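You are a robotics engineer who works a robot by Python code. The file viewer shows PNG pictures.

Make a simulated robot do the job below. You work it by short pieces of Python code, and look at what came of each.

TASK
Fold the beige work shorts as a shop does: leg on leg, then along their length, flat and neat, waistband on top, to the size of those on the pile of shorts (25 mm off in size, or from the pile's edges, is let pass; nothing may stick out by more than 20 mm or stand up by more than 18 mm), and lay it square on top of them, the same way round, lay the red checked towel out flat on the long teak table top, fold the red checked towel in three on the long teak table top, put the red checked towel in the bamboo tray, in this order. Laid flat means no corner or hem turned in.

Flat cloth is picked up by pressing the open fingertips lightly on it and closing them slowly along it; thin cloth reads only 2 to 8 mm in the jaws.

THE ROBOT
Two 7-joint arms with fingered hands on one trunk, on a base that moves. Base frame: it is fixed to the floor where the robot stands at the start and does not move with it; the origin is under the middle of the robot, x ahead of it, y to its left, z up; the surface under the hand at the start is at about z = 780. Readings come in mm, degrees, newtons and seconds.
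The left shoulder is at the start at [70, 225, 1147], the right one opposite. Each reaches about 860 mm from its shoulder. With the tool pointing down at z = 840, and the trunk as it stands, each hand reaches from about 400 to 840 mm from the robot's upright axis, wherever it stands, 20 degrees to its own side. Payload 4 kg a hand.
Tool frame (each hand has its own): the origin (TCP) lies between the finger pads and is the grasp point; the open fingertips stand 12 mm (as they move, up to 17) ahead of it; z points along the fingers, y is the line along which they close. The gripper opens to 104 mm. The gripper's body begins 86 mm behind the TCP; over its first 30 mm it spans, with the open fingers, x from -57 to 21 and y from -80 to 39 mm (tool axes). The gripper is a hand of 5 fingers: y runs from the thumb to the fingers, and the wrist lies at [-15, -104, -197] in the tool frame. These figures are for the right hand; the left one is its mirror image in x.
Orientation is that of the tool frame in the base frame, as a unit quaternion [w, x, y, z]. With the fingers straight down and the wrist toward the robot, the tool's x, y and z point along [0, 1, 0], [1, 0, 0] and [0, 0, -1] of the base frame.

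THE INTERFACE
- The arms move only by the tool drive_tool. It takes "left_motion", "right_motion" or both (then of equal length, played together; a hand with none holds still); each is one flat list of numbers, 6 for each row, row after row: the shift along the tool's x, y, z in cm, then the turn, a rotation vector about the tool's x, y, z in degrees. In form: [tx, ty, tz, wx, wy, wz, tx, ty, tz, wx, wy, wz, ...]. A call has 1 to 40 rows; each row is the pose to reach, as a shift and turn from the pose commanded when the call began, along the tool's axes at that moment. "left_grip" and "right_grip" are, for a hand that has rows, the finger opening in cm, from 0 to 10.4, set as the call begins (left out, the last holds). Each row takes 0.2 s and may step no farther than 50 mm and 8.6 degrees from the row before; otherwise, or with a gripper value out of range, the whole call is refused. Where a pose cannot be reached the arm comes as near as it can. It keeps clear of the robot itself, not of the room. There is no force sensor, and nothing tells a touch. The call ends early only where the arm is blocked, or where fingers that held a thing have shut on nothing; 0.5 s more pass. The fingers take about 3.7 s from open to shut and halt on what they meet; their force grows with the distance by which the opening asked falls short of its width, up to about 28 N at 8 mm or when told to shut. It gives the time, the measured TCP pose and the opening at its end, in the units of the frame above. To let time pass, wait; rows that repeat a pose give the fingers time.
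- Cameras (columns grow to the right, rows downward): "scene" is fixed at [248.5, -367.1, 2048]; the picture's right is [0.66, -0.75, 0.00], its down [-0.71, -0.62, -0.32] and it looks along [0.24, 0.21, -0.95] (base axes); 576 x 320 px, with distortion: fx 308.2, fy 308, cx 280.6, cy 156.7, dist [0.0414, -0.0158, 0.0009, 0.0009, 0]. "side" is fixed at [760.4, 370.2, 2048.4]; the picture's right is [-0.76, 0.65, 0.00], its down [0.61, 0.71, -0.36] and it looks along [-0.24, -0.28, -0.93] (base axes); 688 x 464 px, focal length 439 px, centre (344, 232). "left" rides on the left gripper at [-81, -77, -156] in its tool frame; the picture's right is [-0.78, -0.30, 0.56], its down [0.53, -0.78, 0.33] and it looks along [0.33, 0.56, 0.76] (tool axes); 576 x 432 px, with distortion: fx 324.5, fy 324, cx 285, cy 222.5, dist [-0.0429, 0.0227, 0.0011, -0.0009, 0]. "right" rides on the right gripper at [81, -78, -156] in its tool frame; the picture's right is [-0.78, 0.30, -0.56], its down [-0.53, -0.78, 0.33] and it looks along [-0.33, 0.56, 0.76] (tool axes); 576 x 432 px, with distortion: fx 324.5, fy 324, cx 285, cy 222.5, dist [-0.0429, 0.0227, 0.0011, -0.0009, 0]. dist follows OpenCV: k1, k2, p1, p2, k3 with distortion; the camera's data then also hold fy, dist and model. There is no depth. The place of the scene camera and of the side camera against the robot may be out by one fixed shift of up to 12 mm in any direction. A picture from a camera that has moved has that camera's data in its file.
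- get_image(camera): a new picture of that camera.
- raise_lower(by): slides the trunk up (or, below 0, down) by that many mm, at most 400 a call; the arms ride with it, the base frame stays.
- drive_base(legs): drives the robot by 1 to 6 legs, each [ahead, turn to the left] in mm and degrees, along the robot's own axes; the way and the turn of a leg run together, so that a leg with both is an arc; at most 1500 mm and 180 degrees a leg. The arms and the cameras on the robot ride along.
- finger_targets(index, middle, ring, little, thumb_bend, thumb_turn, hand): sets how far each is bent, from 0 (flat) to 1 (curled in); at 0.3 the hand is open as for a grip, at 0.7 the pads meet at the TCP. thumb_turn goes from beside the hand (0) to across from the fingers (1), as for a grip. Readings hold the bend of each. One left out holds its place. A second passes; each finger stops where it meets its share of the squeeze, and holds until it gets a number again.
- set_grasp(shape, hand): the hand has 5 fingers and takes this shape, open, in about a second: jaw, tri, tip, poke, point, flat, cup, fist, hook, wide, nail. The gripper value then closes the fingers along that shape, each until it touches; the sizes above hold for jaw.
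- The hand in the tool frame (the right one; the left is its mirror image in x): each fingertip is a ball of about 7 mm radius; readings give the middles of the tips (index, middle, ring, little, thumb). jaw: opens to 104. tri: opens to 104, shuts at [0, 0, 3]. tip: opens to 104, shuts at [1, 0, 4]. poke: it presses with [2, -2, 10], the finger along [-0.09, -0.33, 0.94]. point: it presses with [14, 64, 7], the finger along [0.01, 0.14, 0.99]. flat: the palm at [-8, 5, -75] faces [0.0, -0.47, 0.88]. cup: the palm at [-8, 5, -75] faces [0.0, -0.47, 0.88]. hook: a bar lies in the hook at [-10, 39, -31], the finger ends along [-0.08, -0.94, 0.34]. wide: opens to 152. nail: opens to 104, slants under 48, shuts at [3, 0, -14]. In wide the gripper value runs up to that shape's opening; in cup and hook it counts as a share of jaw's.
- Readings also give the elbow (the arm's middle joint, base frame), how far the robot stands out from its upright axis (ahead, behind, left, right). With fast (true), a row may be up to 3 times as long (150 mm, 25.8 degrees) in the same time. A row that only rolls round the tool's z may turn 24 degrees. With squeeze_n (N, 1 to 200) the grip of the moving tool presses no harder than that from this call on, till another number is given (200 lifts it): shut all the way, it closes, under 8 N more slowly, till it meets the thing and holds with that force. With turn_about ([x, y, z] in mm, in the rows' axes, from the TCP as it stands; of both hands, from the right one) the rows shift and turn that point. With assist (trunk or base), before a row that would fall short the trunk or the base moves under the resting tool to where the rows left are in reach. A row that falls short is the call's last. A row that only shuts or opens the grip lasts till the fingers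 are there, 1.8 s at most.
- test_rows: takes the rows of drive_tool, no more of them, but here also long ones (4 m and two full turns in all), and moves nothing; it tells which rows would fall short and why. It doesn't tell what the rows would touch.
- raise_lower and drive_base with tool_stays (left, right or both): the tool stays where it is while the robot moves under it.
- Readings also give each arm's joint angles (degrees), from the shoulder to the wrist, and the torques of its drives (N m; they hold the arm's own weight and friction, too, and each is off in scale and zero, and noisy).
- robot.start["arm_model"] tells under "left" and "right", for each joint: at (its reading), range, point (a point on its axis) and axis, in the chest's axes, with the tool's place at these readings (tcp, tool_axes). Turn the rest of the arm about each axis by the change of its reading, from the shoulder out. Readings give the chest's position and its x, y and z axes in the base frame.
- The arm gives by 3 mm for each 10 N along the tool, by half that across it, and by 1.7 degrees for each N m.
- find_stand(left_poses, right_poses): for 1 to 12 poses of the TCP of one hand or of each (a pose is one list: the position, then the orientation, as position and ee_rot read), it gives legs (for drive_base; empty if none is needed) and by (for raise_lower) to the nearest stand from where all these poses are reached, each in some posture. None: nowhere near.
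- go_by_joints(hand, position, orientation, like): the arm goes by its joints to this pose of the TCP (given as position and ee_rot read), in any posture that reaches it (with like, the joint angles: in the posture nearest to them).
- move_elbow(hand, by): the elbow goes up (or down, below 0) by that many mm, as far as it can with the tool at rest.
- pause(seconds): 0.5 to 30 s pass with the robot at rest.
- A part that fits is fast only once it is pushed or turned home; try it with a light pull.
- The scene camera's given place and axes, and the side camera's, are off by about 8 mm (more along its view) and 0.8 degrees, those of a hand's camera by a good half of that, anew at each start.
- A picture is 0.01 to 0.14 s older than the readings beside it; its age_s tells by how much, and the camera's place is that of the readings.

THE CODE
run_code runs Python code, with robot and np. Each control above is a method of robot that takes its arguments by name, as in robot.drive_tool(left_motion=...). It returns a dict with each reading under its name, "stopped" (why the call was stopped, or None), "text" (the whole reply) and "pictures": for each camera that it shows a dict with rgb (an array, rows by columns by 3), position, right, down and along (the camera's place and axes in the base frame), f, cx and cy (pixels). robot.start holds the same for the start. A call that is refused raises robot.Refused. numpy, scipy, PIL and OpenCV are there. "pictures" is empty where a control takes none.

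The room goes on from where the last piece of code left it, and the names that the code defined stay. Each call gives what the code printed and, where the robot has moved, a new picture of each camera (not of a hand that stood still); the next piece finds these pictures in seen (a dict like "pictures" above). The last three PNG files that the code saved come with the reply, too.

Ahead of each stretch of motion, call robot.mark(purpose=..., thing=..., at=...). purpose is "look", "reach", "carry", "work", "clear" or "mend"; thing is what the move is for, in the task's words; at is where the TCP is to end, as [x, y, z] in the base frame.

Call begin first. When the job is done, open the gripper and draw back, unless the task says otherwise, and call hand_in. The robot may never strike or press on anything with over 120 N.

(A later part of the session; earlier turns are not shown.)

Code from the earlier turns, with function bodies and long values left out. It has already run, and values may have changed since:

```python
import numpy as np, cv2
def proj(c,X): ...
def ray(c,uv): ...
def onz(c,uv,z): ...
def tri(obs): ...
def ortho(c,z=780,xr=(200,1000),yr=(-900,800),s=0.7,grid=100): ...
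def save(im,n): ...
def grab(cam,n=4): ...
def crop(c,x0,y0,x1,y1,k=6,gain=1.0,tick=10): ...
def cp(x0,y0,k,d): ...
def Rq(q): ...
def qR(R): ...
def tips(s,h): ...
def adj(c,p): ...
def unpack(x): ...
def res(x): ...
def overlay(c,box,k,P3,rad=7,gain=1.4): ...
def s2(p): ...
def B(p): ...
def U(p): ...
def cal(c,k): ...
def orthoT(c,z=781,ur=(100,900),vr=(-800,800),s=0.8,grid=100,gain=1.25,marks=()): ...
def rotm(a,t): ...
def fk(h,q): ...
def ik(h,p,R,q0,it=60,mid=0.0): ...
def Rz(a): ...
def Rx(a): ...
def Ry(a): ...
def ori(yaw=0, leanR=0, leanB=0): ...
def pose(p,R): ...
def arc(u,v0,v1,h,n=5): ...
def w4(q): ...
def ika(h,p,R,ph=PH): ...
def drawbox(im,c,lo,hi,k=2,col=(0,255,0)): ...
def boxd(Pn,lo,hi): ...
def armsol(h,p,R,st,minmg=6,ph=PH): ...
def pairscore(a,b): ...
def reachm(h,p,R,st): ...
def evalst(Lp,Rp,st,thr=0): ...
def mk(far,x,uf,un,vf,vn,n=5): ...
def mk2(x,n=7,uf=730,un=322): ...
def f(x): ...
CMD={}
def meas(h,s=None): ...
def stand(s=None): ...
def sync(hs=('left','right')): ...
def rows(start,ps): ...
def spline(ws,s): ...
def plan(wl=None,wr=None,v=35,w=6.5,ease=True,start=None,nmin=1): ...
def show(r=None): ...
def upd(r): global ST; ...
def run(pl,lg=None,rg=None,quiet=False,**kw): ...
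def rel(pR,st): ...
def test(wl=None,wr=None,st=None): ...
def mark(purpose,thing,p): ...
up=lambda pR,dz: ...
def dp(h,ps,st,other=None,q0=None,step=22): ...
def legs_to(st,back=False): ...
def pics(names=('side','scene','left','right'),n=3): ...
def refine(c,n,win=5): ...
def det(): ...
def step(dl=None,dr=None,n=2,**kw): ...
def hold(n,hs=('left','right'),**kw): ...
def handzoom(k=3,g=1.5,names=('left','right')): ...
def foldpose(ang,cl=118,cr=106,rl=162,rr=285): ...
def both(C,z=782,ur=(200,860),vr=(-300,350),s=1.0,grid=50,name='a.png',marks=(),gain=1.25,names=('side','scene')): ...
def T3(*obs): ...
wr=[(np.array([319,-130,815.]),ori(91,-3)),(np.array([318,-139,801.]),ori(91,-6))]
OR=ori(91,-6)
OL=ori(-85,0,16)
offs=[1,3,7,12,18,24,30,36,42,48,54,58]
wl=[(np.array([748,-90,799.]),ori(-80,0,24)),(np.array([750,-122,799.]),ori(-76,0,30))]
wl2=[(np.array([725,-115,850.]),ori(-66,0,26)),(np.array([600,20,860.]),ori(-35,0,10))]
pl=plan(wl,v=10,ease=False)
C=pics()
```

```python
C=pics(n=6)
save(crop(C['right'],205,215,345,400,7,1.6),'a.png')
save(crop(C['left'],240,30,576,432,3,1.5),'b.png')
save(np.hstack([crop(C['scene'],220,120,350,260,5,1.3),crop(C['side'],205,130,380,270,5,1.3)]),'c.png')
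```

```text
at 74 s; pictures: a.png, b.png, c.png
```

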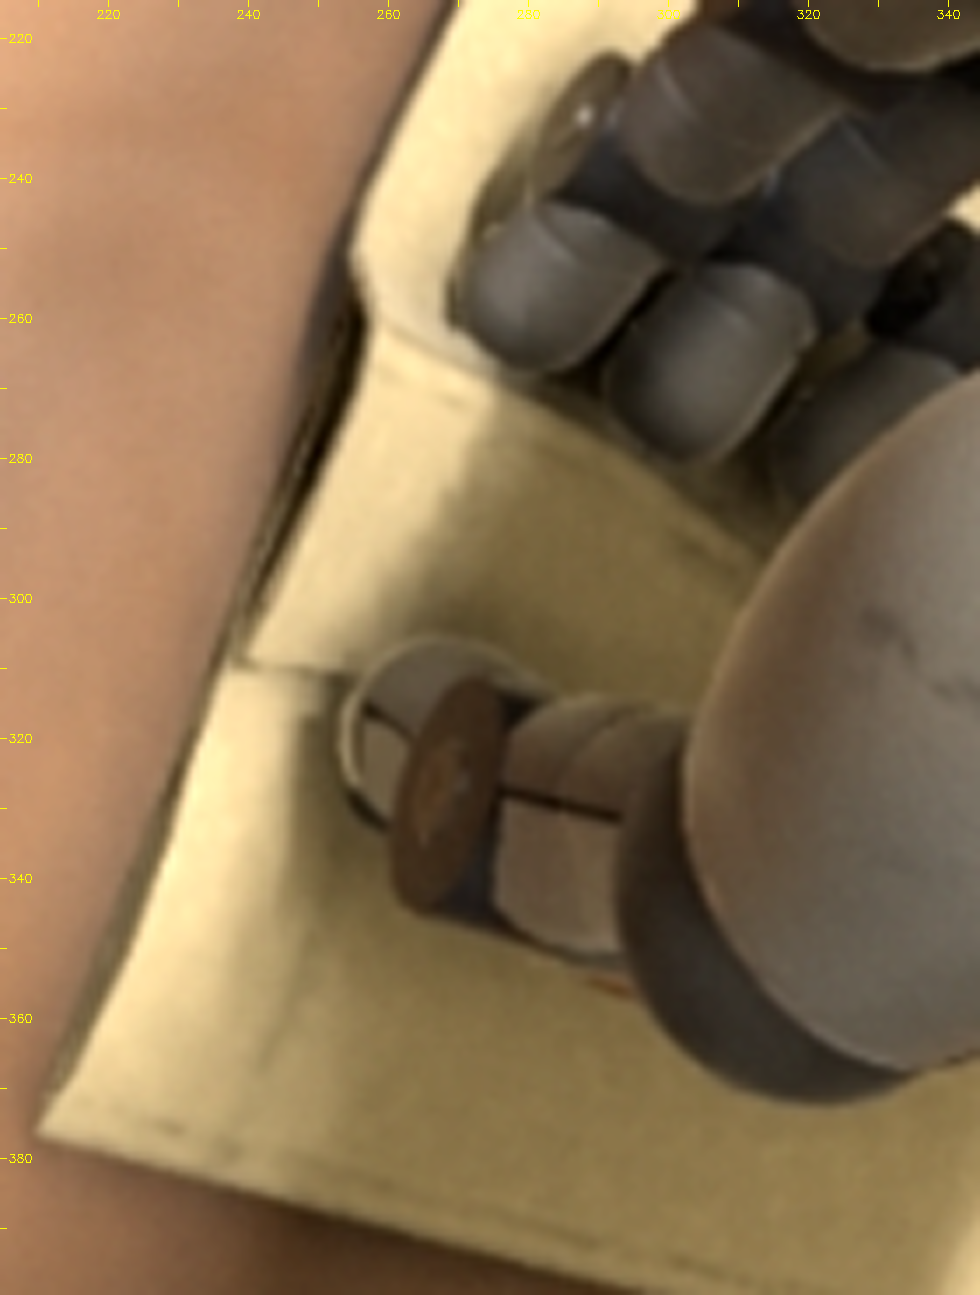

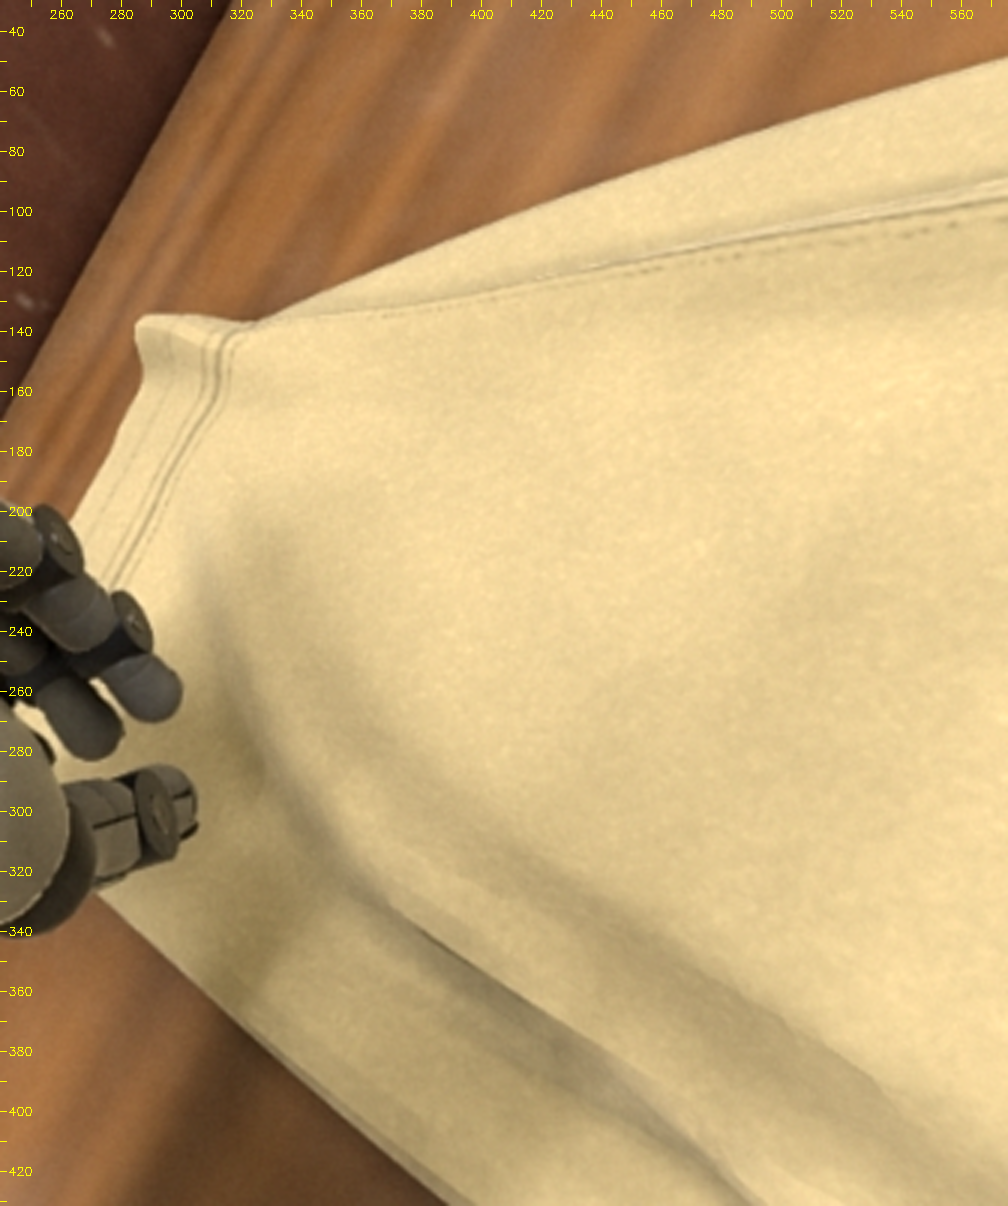

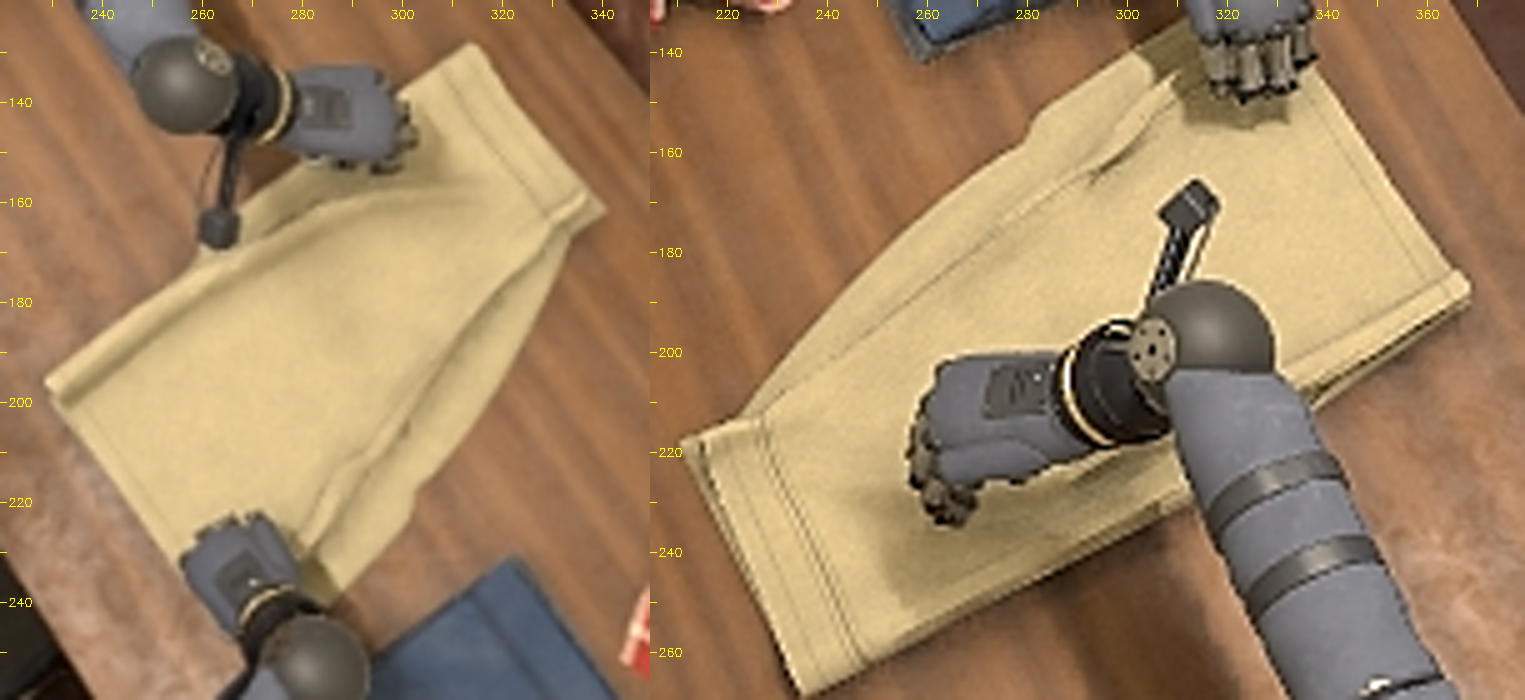

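```python
def curve3(cA,ptsA,cB,curveB,zs=np.arange(775,840,0.5)):
    cb=np.array(curveB,float); t=np.linspace(0,1,40)[:,None]
    dense=np.vstack([cb[i]+(cb[i+1]-cb[i])*t for i in range(len(cb)-1)]); out=[]
    for p in ptsA:
        Xs=np.array([onz(cA,p,z)[0] for z in zs]); uv=proj(cB,Xs)
        d=np.linalg.norm(uv[:,None]-dense[None],axis=2).min(1); i=d.argmin(); out.append(U(Xs[i])); print(U(Xs[i]),round(d[i],1))
    return np.array(out)
sp=lambda X,Y:(205+(X-650)/5-.5,130+Y/5-.5); cpx=lambda X,Y:(220+X/5-.5,120+Y/5-.5); lp=lambda X,Y:(240+X/3-.5,30+Y/3-.5)
seamL=[lp(*p) for p in [(260,322),(420,303),(600,269),(800,229),(1005,193)]]
seamS=[sp(*p) for p in [(790,388),(850,340),(920,287),(990,228),(1050,195),(1100,165),(1150,120)]]
print('side/left'); curve3(C['side'],seamS[:5],C['left'],seamL)
seamC=[cpx(*p) for p in [(550,235),(490,290),(440,360),(400,420),(365,455),(335,480),(305,535)]]
print('side/scene'); curve3(C['side'],seamS,C['scene'],seamC)
print('waist tip'); T3((C['left'],lp(143,320)),(C['side'],sp(697,447)))
save(np.hstack([orthoT(C[k],z=800,ur=(280,790),vr=(-280,100),s=1.4,grid=50,gain=1.3) for k in ('side','scene')]),'a.png')
```

```text
side/left
[ 693.  -112.   793.5] 0.1
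[ 646.9 -131.4  781. ] 0.2
[ 592.8 -142.4  785.5] 0.2
[ 534.9 -164.4  777.5] 0.4
[ 498.2 -133.6  839.5] 63.9
side/scene
[ 692.8 -108.6  800. ] 0.1
[ 647.1 -115.   812. ] 0.1
[ 593.9 -128.9  810.5] 0.1
[ 537.7 -147.8  807.5] 0.1
[ 492.1 -160.1  792. ] 0.1
[ 454.2 -164.6  792.5] 0.1
[ 411.2 -178.   795. ] 0.1
waist tip
[758.4 -99.4 801.5] [1.3, 1.3]
at 74 s; pictures: a.png
```

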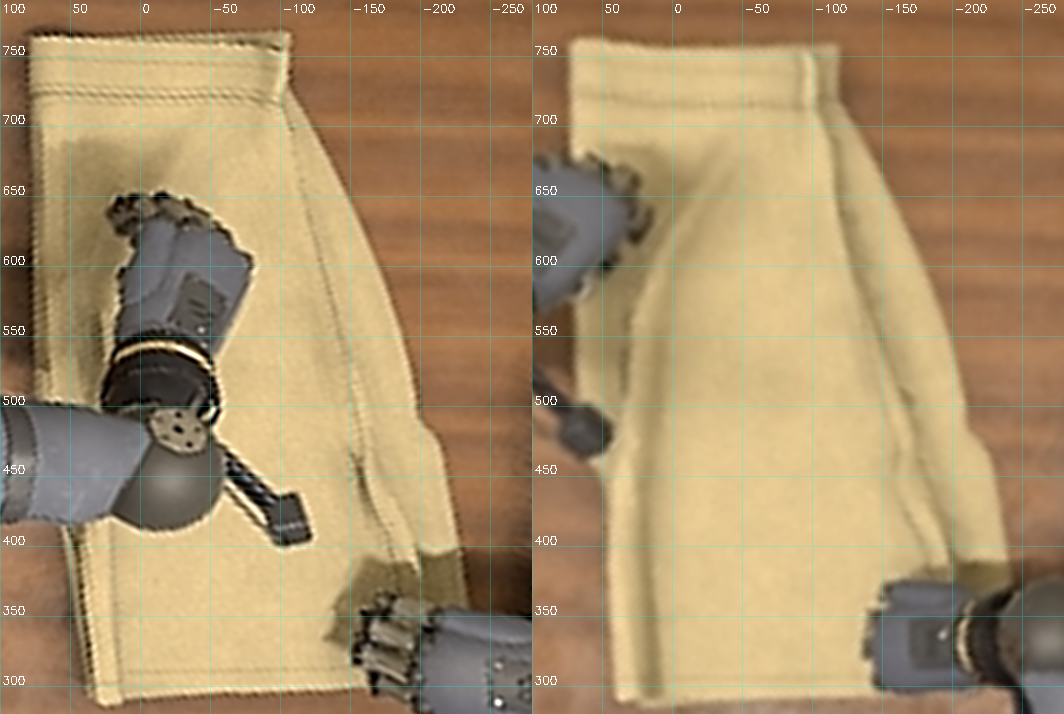

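```python
mark('mend','beige work shorts',[545,-148,850])
wr=[(np.array([322,-197,830.]),ori(91,-4)),(np.array([420,-185,865.]),ori(96)),(np.array([535,-152,850.]),ori(102))]
wl=[(np.array([585,35,862.]),ori(-30,0,8)),(np.array([550,55,862.]),ori(-18,0,3)),(np.array([515,70,860.]),ori(-8))]
test(wl,wr)
run(plan(wl,wr,v=30),rg=34,lg=70)
C=pics(n=5)
save(crop(C['right'],120,60,480,432,3,1.5),'a.png')
```

```text
every row is in reach
left fingertips at the last pose, as now bent (base frame): [[527.0, -58.0, 857.0], [534.0, -42.0, 857.0], [539.0, -27.0, 861.0], [548.0, -13.0, 873.0], [508.0, -43.0, 858.0]]
right fingertips at the last pose, as now bent (base frame): [[478.0, -252.0, 843.0], [495.0, -253.0, 843.0], [512.0, -252.0, 847.0], [527.0, -252.0, 859.0], [483.0, -291.0, 844.0]]
t 77.0 stopped None stand [  63.6  169.1   -7.4 1080. ]
  left [516.6  72.2 861.3] err [1.6 2.2 1.3] 0.3 gap 72.2 elbow [ 490.  402. 1040.] q [ 83.  14. -87. 115.  47. -99.  95.]
  right [ 533.4 -152.   847.3] err [-1.6  0.  -2.7] 0.2 gap 33.4 elbow [ 273. -343. 1034.] q [ 76.  54. -75.  84. 118. -87. -81.]
at 77 s; pictures: scene, right, left, side, a.png
```

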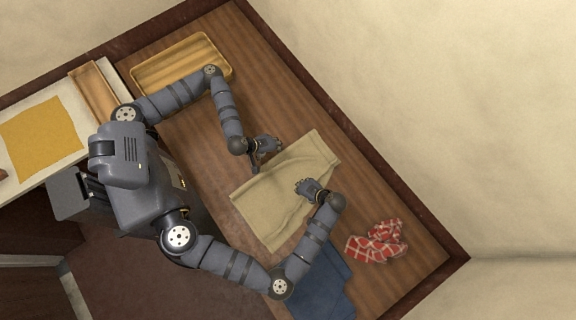

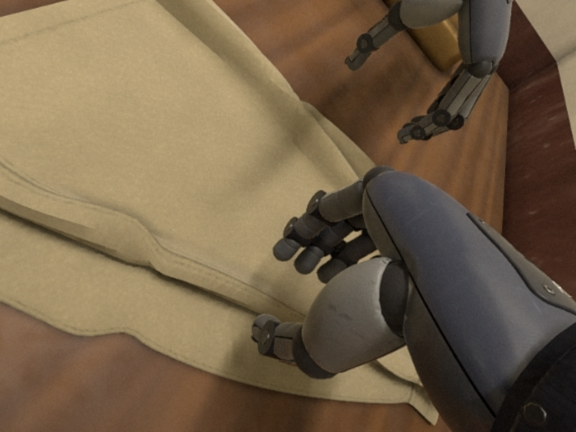

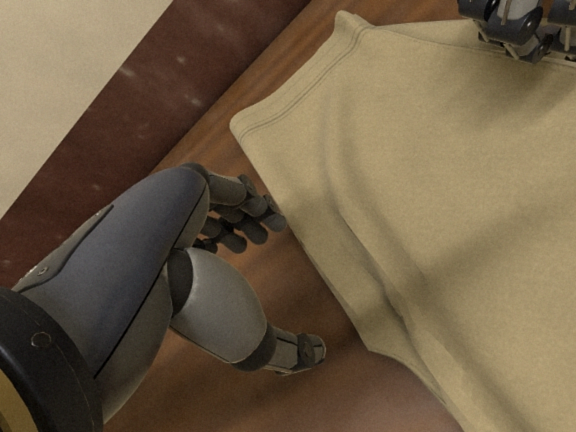

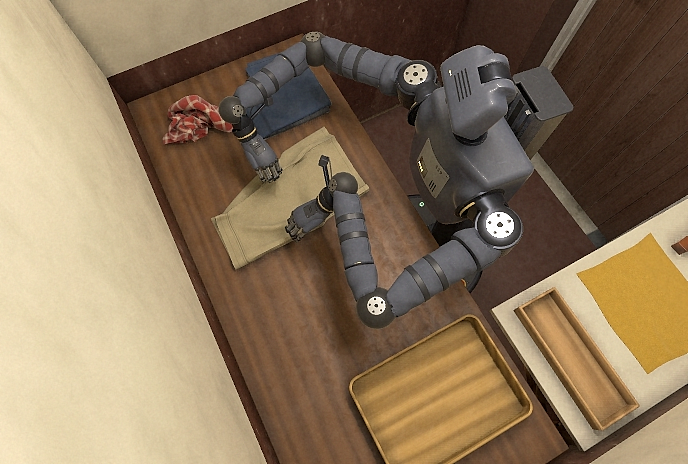

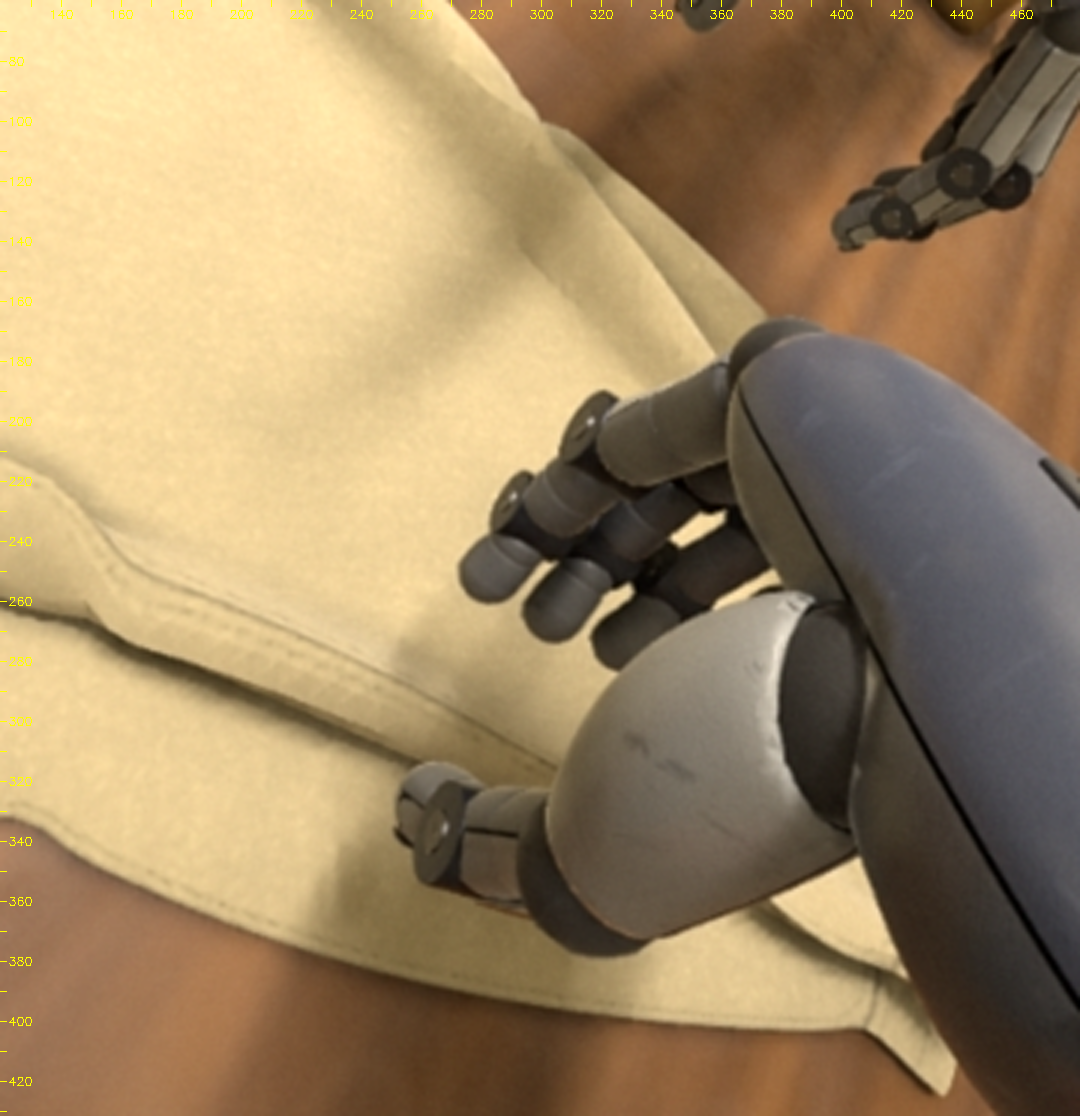

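```python
rp=lambda X,Y:(120+X/3-.5,60+Y/3-.5)
seamR=[(0,166),(40,190),(90,205),rp(0,450),rp(55,482),rp(100,530),rp(135,567),rp(250,613),rp(400,682),rp(555,770),rp(660,830)]
curve3(C['side'],seamS[1:],C['right'],seamR)
print('lip foot',U(onz(C['right'],[rp(0,608),rp(90,617),rp(135,645),rp(300,715),rp(415,762)],785)))
print('lower edge',U(onz(C['right'],[rp(20,818),rp(150,895),rp(400,990),rp(865,1030),rp(945,1095)],782)))
save(crop(C['right'],0,130,330,400,4,1.4),'a.png'); save(crop(C['left'],300,0,576,150,4,1.4),'b.png')
```

```text
[ 647.  -127.7  788. ] 30.0
[ 593.7 -131.9  805. ] 0.2
[ 538.  -146.1  810.5] 0.1
[ 493.2 -155.3  800.5] 0.4
[ 455.  -161.5  798. ] 0.2
[ 411.7 -176.6  797.5] 0.5
lip foot [[ 454.8 -183.6  785. ]
 [ 469.3 -173.1  785. ]
 [ 480.5 -171.4  785. ]
 [ 520.1 -159.2  785. ]
 [ 550.9 -149.3  785. ]]
lower edge [[ 486.7 -211.6  782. ]
 [ 517.4 -208.4  782. ]
 [ 578.3 -192.6  782. ]
 [ 726.3 -118.6  782. ]
 [ 767.7 -116.6  782. ]]
at 77 s; pictures: a.png, b.png
```

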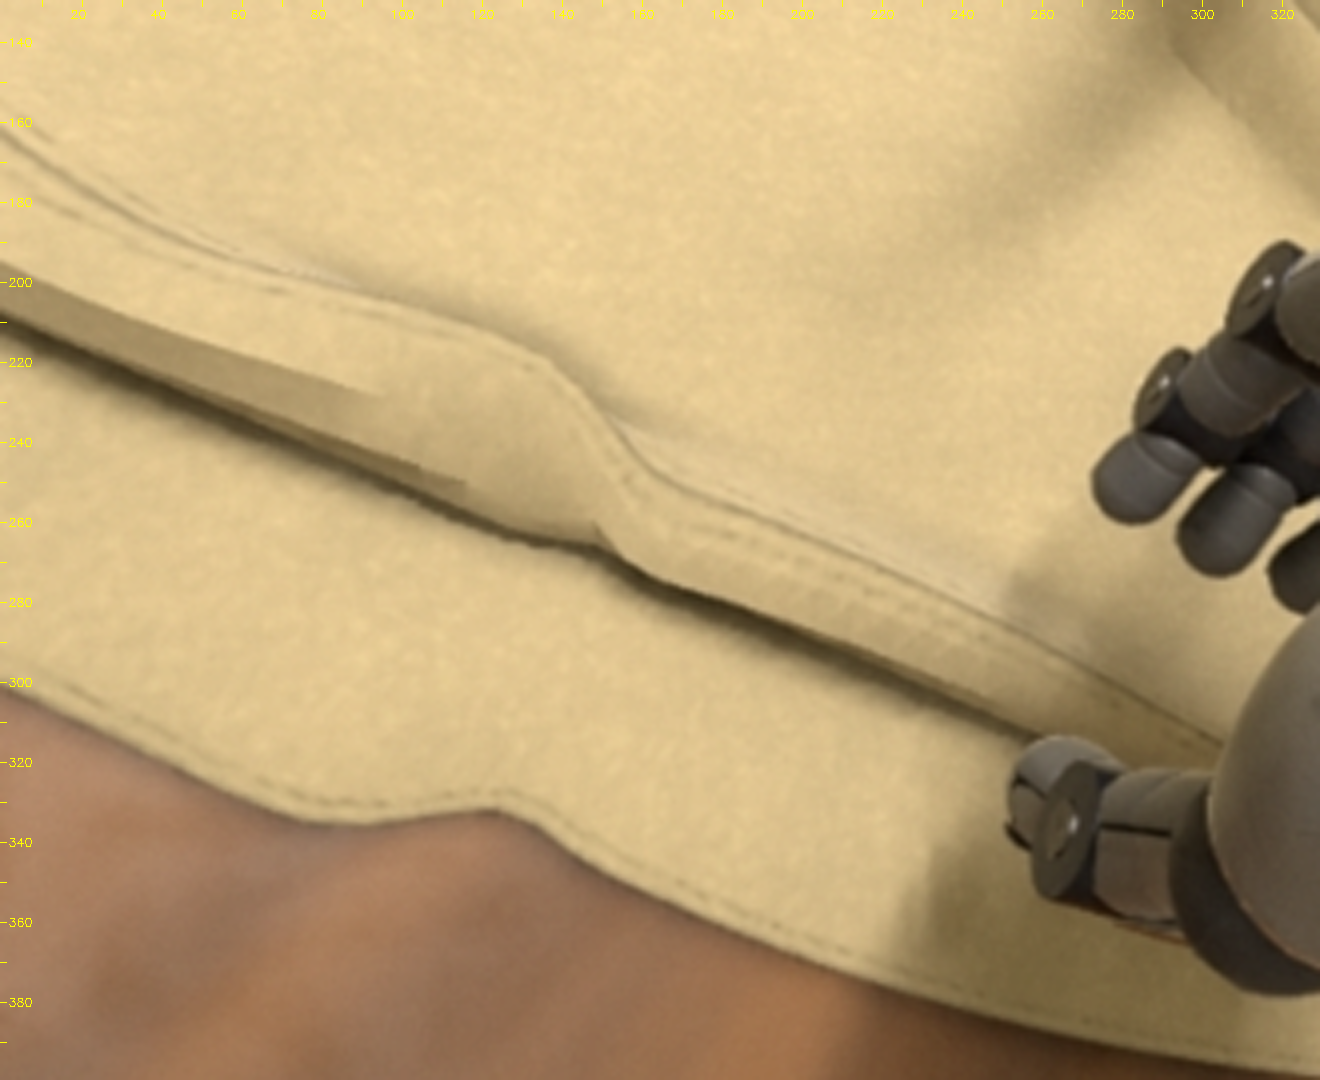

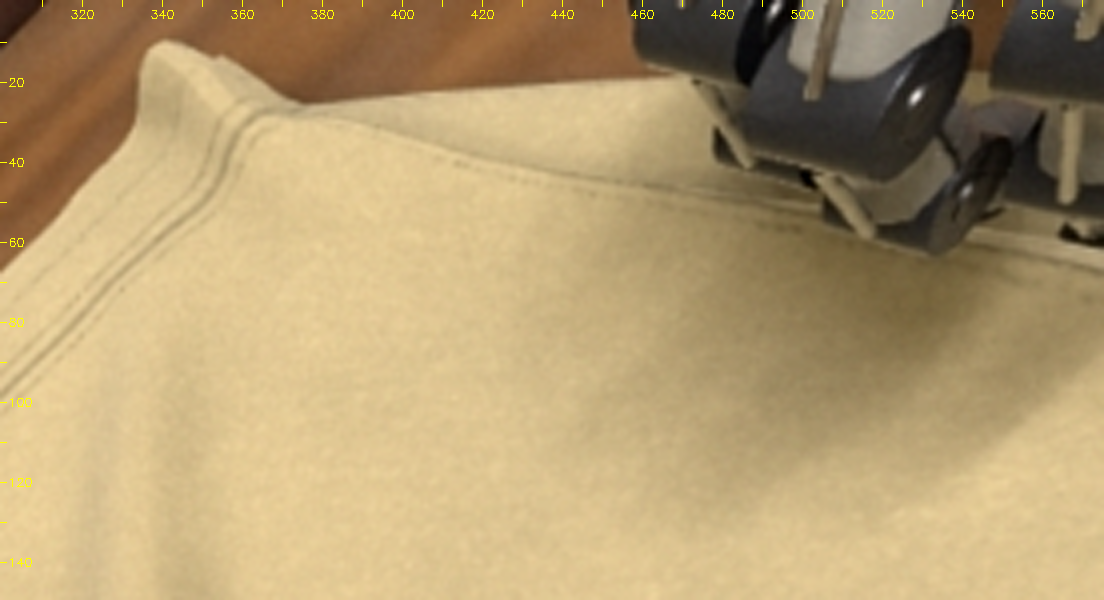

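```python
OL=ori(0); OR=ori(103)
wl=[(np.array([524,59,825.]),ori(-2)),(np.array([526,57,793.]),OL)]
wr=[(np.array([532,-149,825.]),OR),(np.array([531,-149,803.5]),OR)]
test(wl,wr)
run(plan(wl,wr,v=16)); det()
C=handzoom()
```

```text
every row is in reach
left fingertips at the last pose, as now bent (base frame): [[566.0, -79.0, 789.0], [570.0, -62.0, 789.0], [575.0, -47.0, 792.0], [579.0, -32.0, 806.0], [484.0, -53.0, 791.0]]
right fingertips at the last pose, as now bent (base frame): [[475.0, -243.0, 796.0], [492.0, -243.0, 796.0], [509.0, -243.0, 800.0], [524.0, -242.0, 813.0], [480.0, -292.0, 797.0]]
t 78.6 stopped None stand [  63.   169.2   -7.4 1079.6]
  left [525.8  59.  797.3] err [-0.2  2.   4.3] 0.9 gap 64.0 elbow [ 484.  379. 1005.] q [ 77.  10. -93. 107.  41. -98. 102.]
  right [ 529.1 -149.5  801. ] err [-1.9 -0.5 -2.5] 0.3 gap 33.4 elbow [ 272. -341. 1015.] q [ 71.  54. -76.  83. 116. -83. -85.]
   left [[-6.0, 37.1, 4.8], [10.4, 39.2, 4.0], [27.3, 37.3, 0.8], [0.1, -38.8, 3.1]] [12.42, -0.34, 7.65, 1.16, -0.48, -0.22, -0.1]
   right [[5.7, 24.0, 4.3], [-10.6, 24.4, 4.3], [-29.0, 25.1, 0.5], [-0.2, -25.3, 2.5]] [10.91, 3.58, 7.39, 1.73, 0.8, 0.04, 0.07]
at 79 s; pictures: scene, right, left, side, h.png
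```

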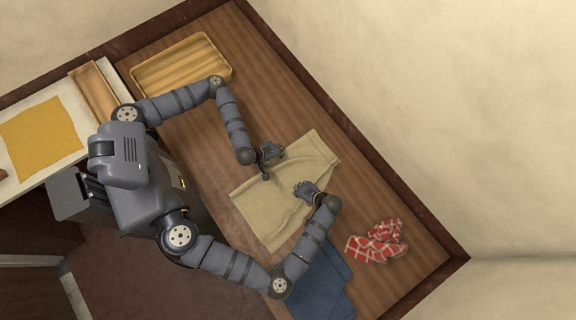

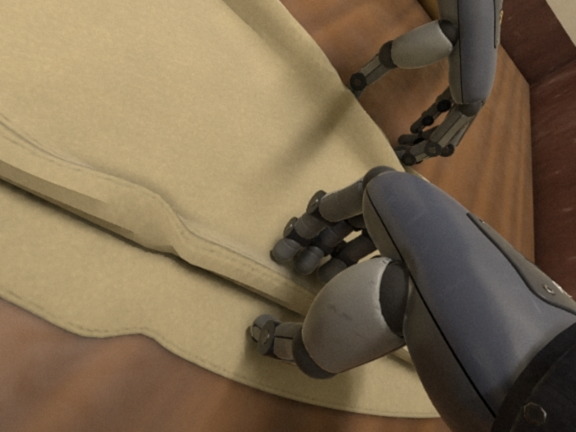

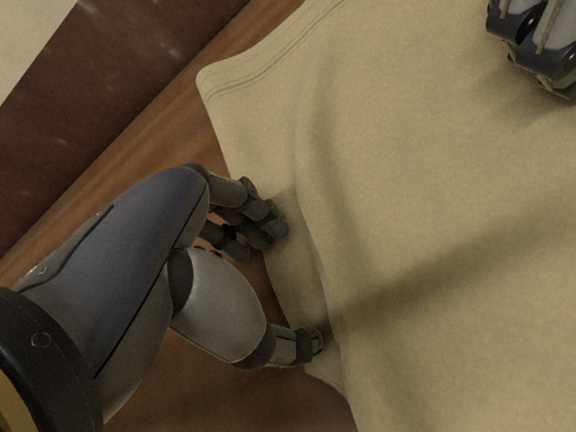

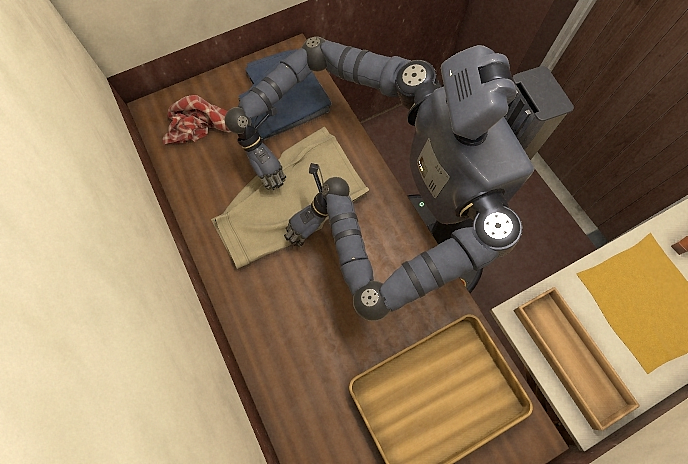

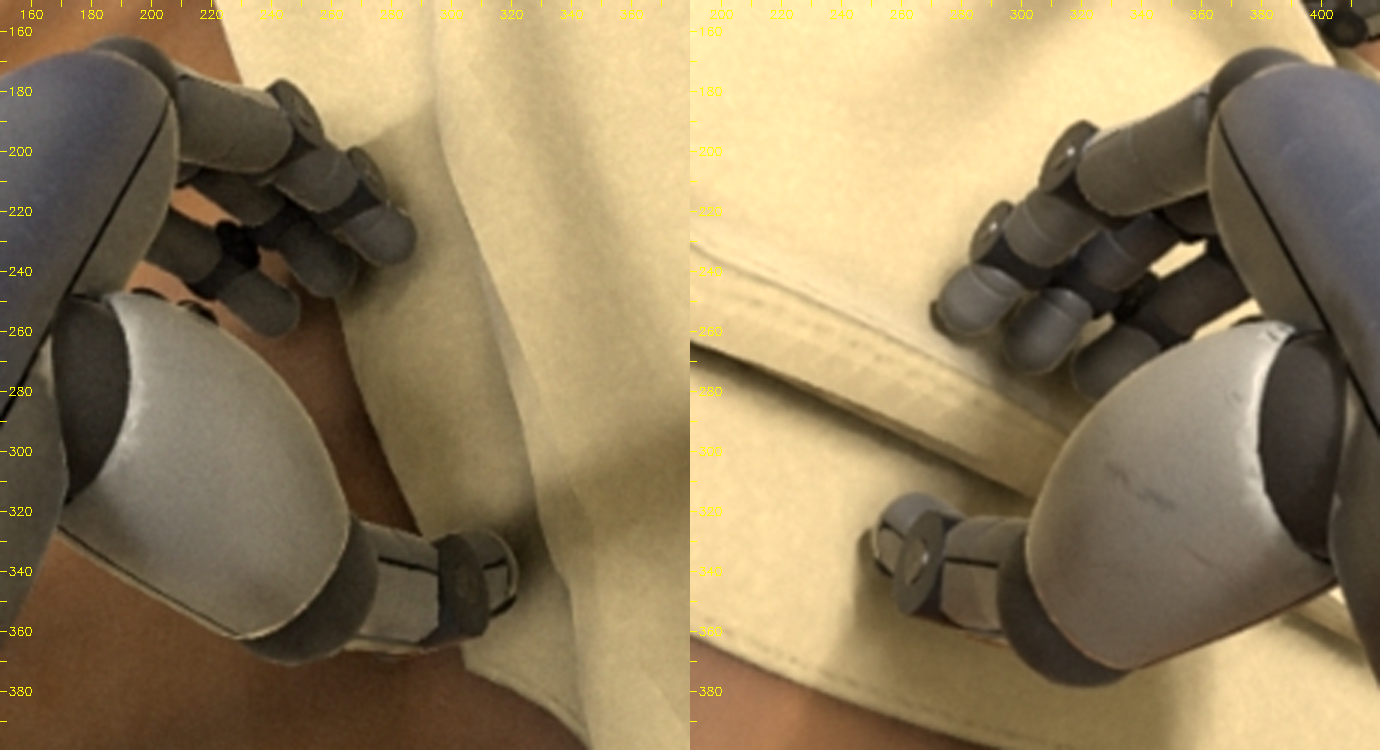

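```python
run({'right':[(CMD['right'][0]+[0,0,-1],OR)]*7},rg=0,quiet=True); det()
Ch=handzoom(names=('right',))
run(plan(None,[(np.array([533,-158,822.]),ori(102,5)),(np.array([537,-182,822.]),ori(101,12))],v=10)); det()
C=pics()
save(crop(C['right'],0,0,480,432,2,1.4),'a.png'); both(C,vr=(-300,150),ur=(250,800),s=1.3,name='b.png')
```

```text
left [[-6.6, 34.6, 4.1], [11.3, 36.2, 3.6], [27.2, 31.0, 0.0], [0.9, -39.9, 2.8]] [12.48, -0.97, 7.2, 1.42, -0.39, -0.35, -0.12]
   right [[7.2, 4.6, 5.1], [-7.2, 4.2, 3.6], [-27.9, 0.3, 0.6], [1.4, -7.6, 4.7]] [10.75, 4.76, 6.54, 1.78, 0.66, -0.21, 0.08]
t 83.4 stopped None stand [  63.2  169.2   -7.4 1079.9]
  left [526.4  59.  797. ] err [0.4 2.  4. ] 0.8 gap 59.2 elbow [ 484.  379. 1005.] q [ 77.  10. -93. 107.  41. -98. 102.]
  right [ 534.9 -182.5  818.8] err [-2.1 -0.5 -3.2] 0.3 gap 0.0 elbow [ 261. -346. 1013.] q [ 69.  56. -73.  72. 128. -88. -96.]
   left [[-6.6, 34.6, 4.1], [11.3, 36.2, 3.6], [27.2, 31.0, 0.0], [0.9, -39.9, 2.8]] [12.42, -1.0, 6.8, 1.29, -0.45, -0.39, -0.09]
   right [[7.2, 4.6, 5.1], [-7.2, 4.2, 3.6], [-27.9, 0.3, 0.6], [1.4, -7.6, 4.7]] [11.42, 6.14, 7.46, 1.48, 0.79, -0.18, 0.03]
at 84 s; pictures: scene, right, side, h.png, a.png, b.png
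```

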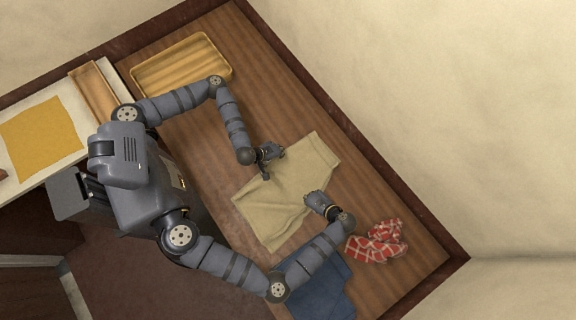

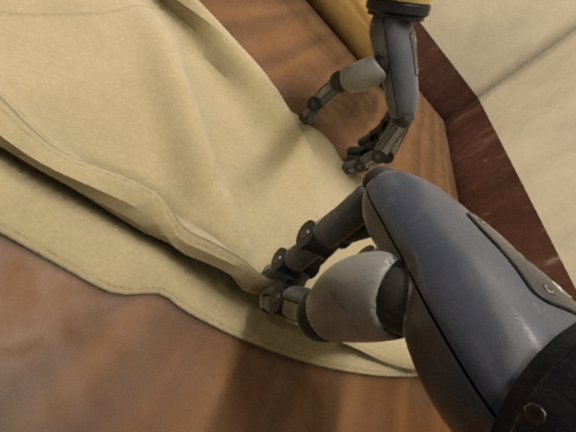

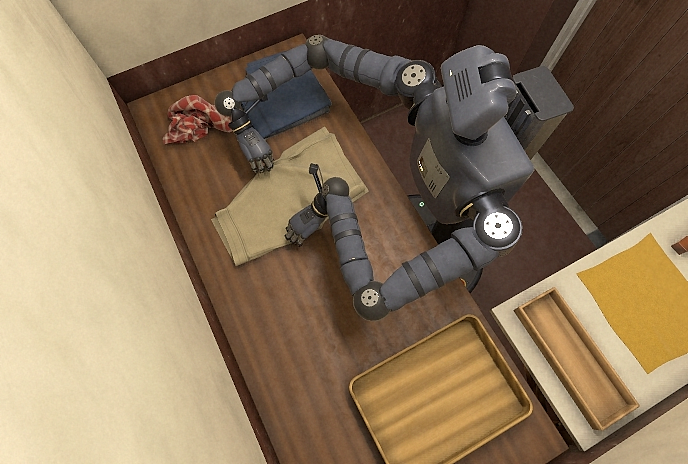

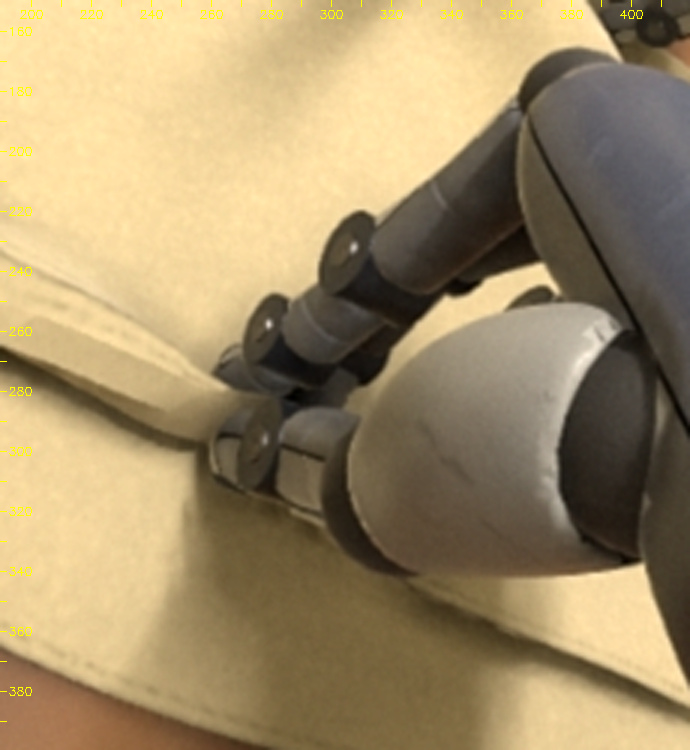

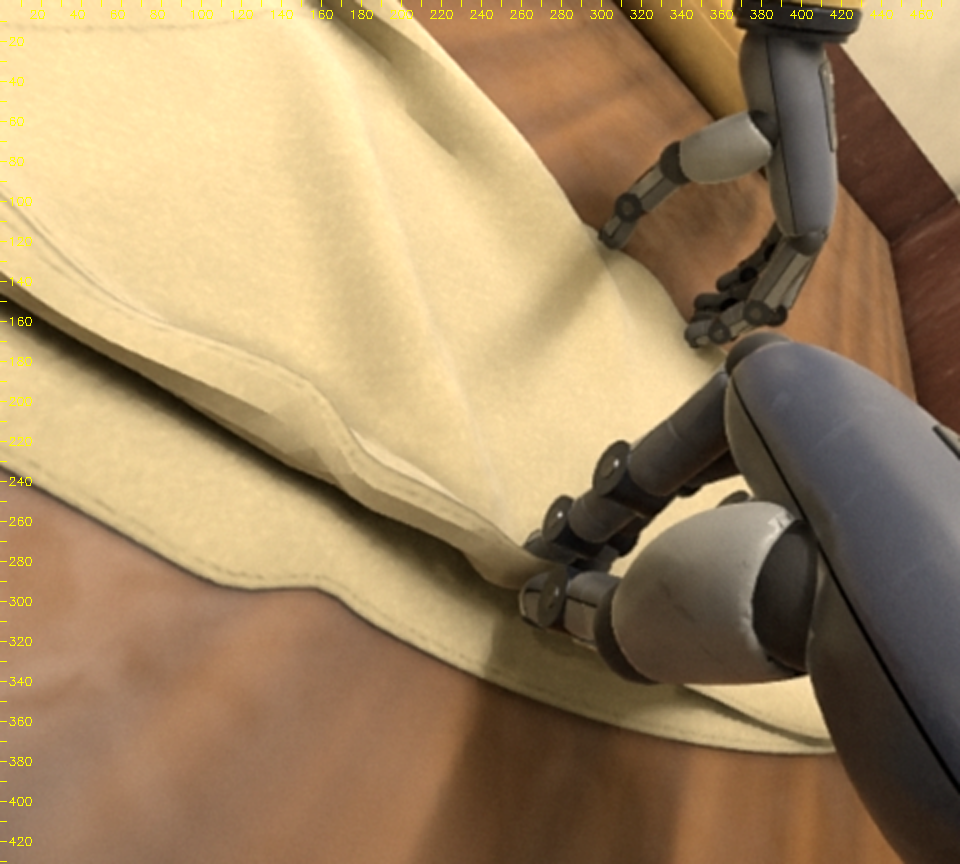

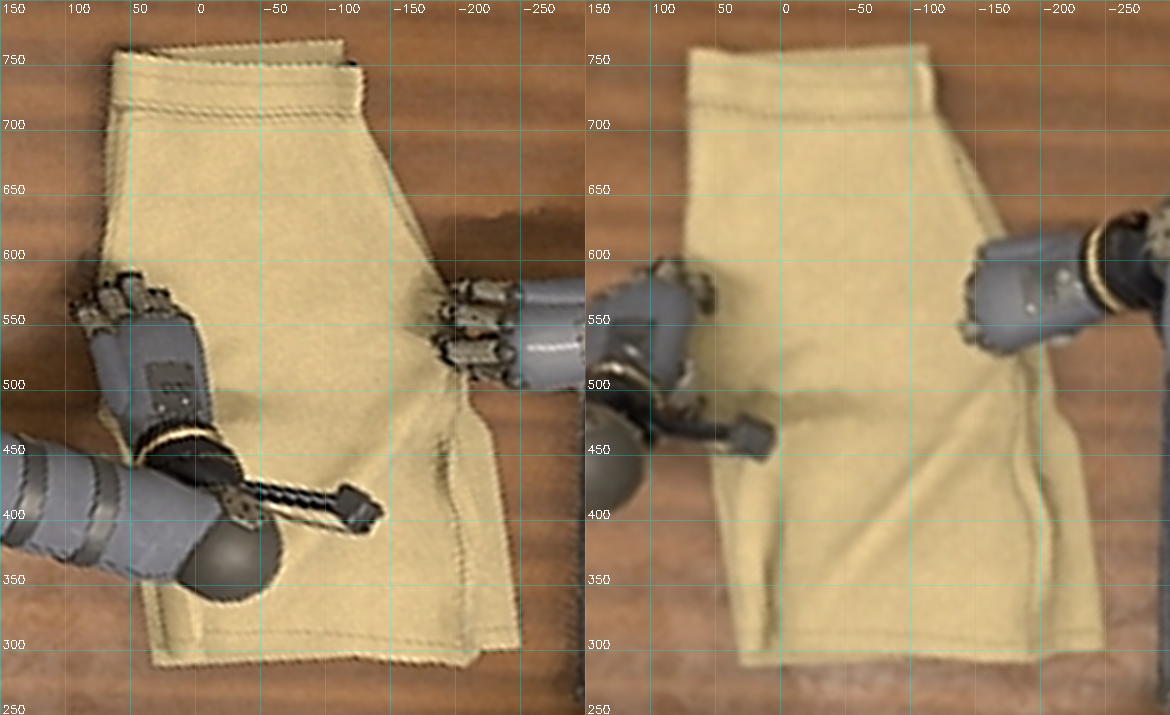

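```python
OR=ori(100,14)
run(plan(None,[(np.array([543,-185,812.]),OR),(np.array([548,-185,804.5]),OR)],v=9),quiet=True)
offs=[(0,0),(2,0),(5,.5),(9,1),(13,1),(18,1),(24,0.5),(31,0),(38,-.5),(45,-1)]
ls=np.linspace(14,2,len(offs))
ps=[(np.array([548+o*0.17,-185-o,804.5+dz-(14-l)*0.1]),ori(100,l)) for (o,dz),l in zip(offs,ls)]
ps+=plan(None,[(np.array([545,-232,835.]),ori(99,0)),(np.array([440,-200,850.]),ori(96,-3)),(np.array([345,-165,835.]),ori(93,-6))],v=28,start={'right':ps[-1]})['right']
test(None,ps[::3])
run({'right':ps},rg=30); det()
C=pics()
save(crop(C['right'],100,0,520,432,2,1.4),'a.png'); both(C,vr=(-300,150),ur=(250,800),s=1.3,name='b.png')
```

```text
every row is in reach
right fingertips at the last pose, as now bent (base frame): [[313.0, -251.0, 834.0], [327.0, -255.0, 835.0], [347.0, -261.0, 838.0], [362.0, -260.0, 851.0], [317.0, -264.0, 836.0]]
t 90.4 stopped None stand [  63.1  169.1   -7.4 1078.6]
  left [526.4  58.9 797. ] err [0.4 1.9 4. ] 1.0 gap 59.0 elbow [ 484.  379. 1004.] q [ 77.  10. -92. 107.  41. -98. 102.]
  right [ 343.  -164.8  832.7] err [-2.   0.2 -2.3] 0.6 gap 29.6 elbow [  91. -394. 1072.] q [ 67.  88. -75. 127. 114. -71. -68.]
   left [[-6.6, 34.6, 4.1], [11.3, 36.2, 3.6], [27.2, 31.0, 0.0], [1.2, -40.3, 3.2]] [12.89, -0.98, 7.38, 1.52, -0.5, -0.38, -0.13]
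   right [[6.1, 21.8, 3.2], [-10.9, 21.5, 4.2], [-27.3, 23.4, 1.2], [0.7, -22.6, 2.6]] [5.52, 5.61, 6.58, 0.8, 0.8, 0.23, 0.08]
at 90 s; pictures: scene, right, side, a.png, b.png
```

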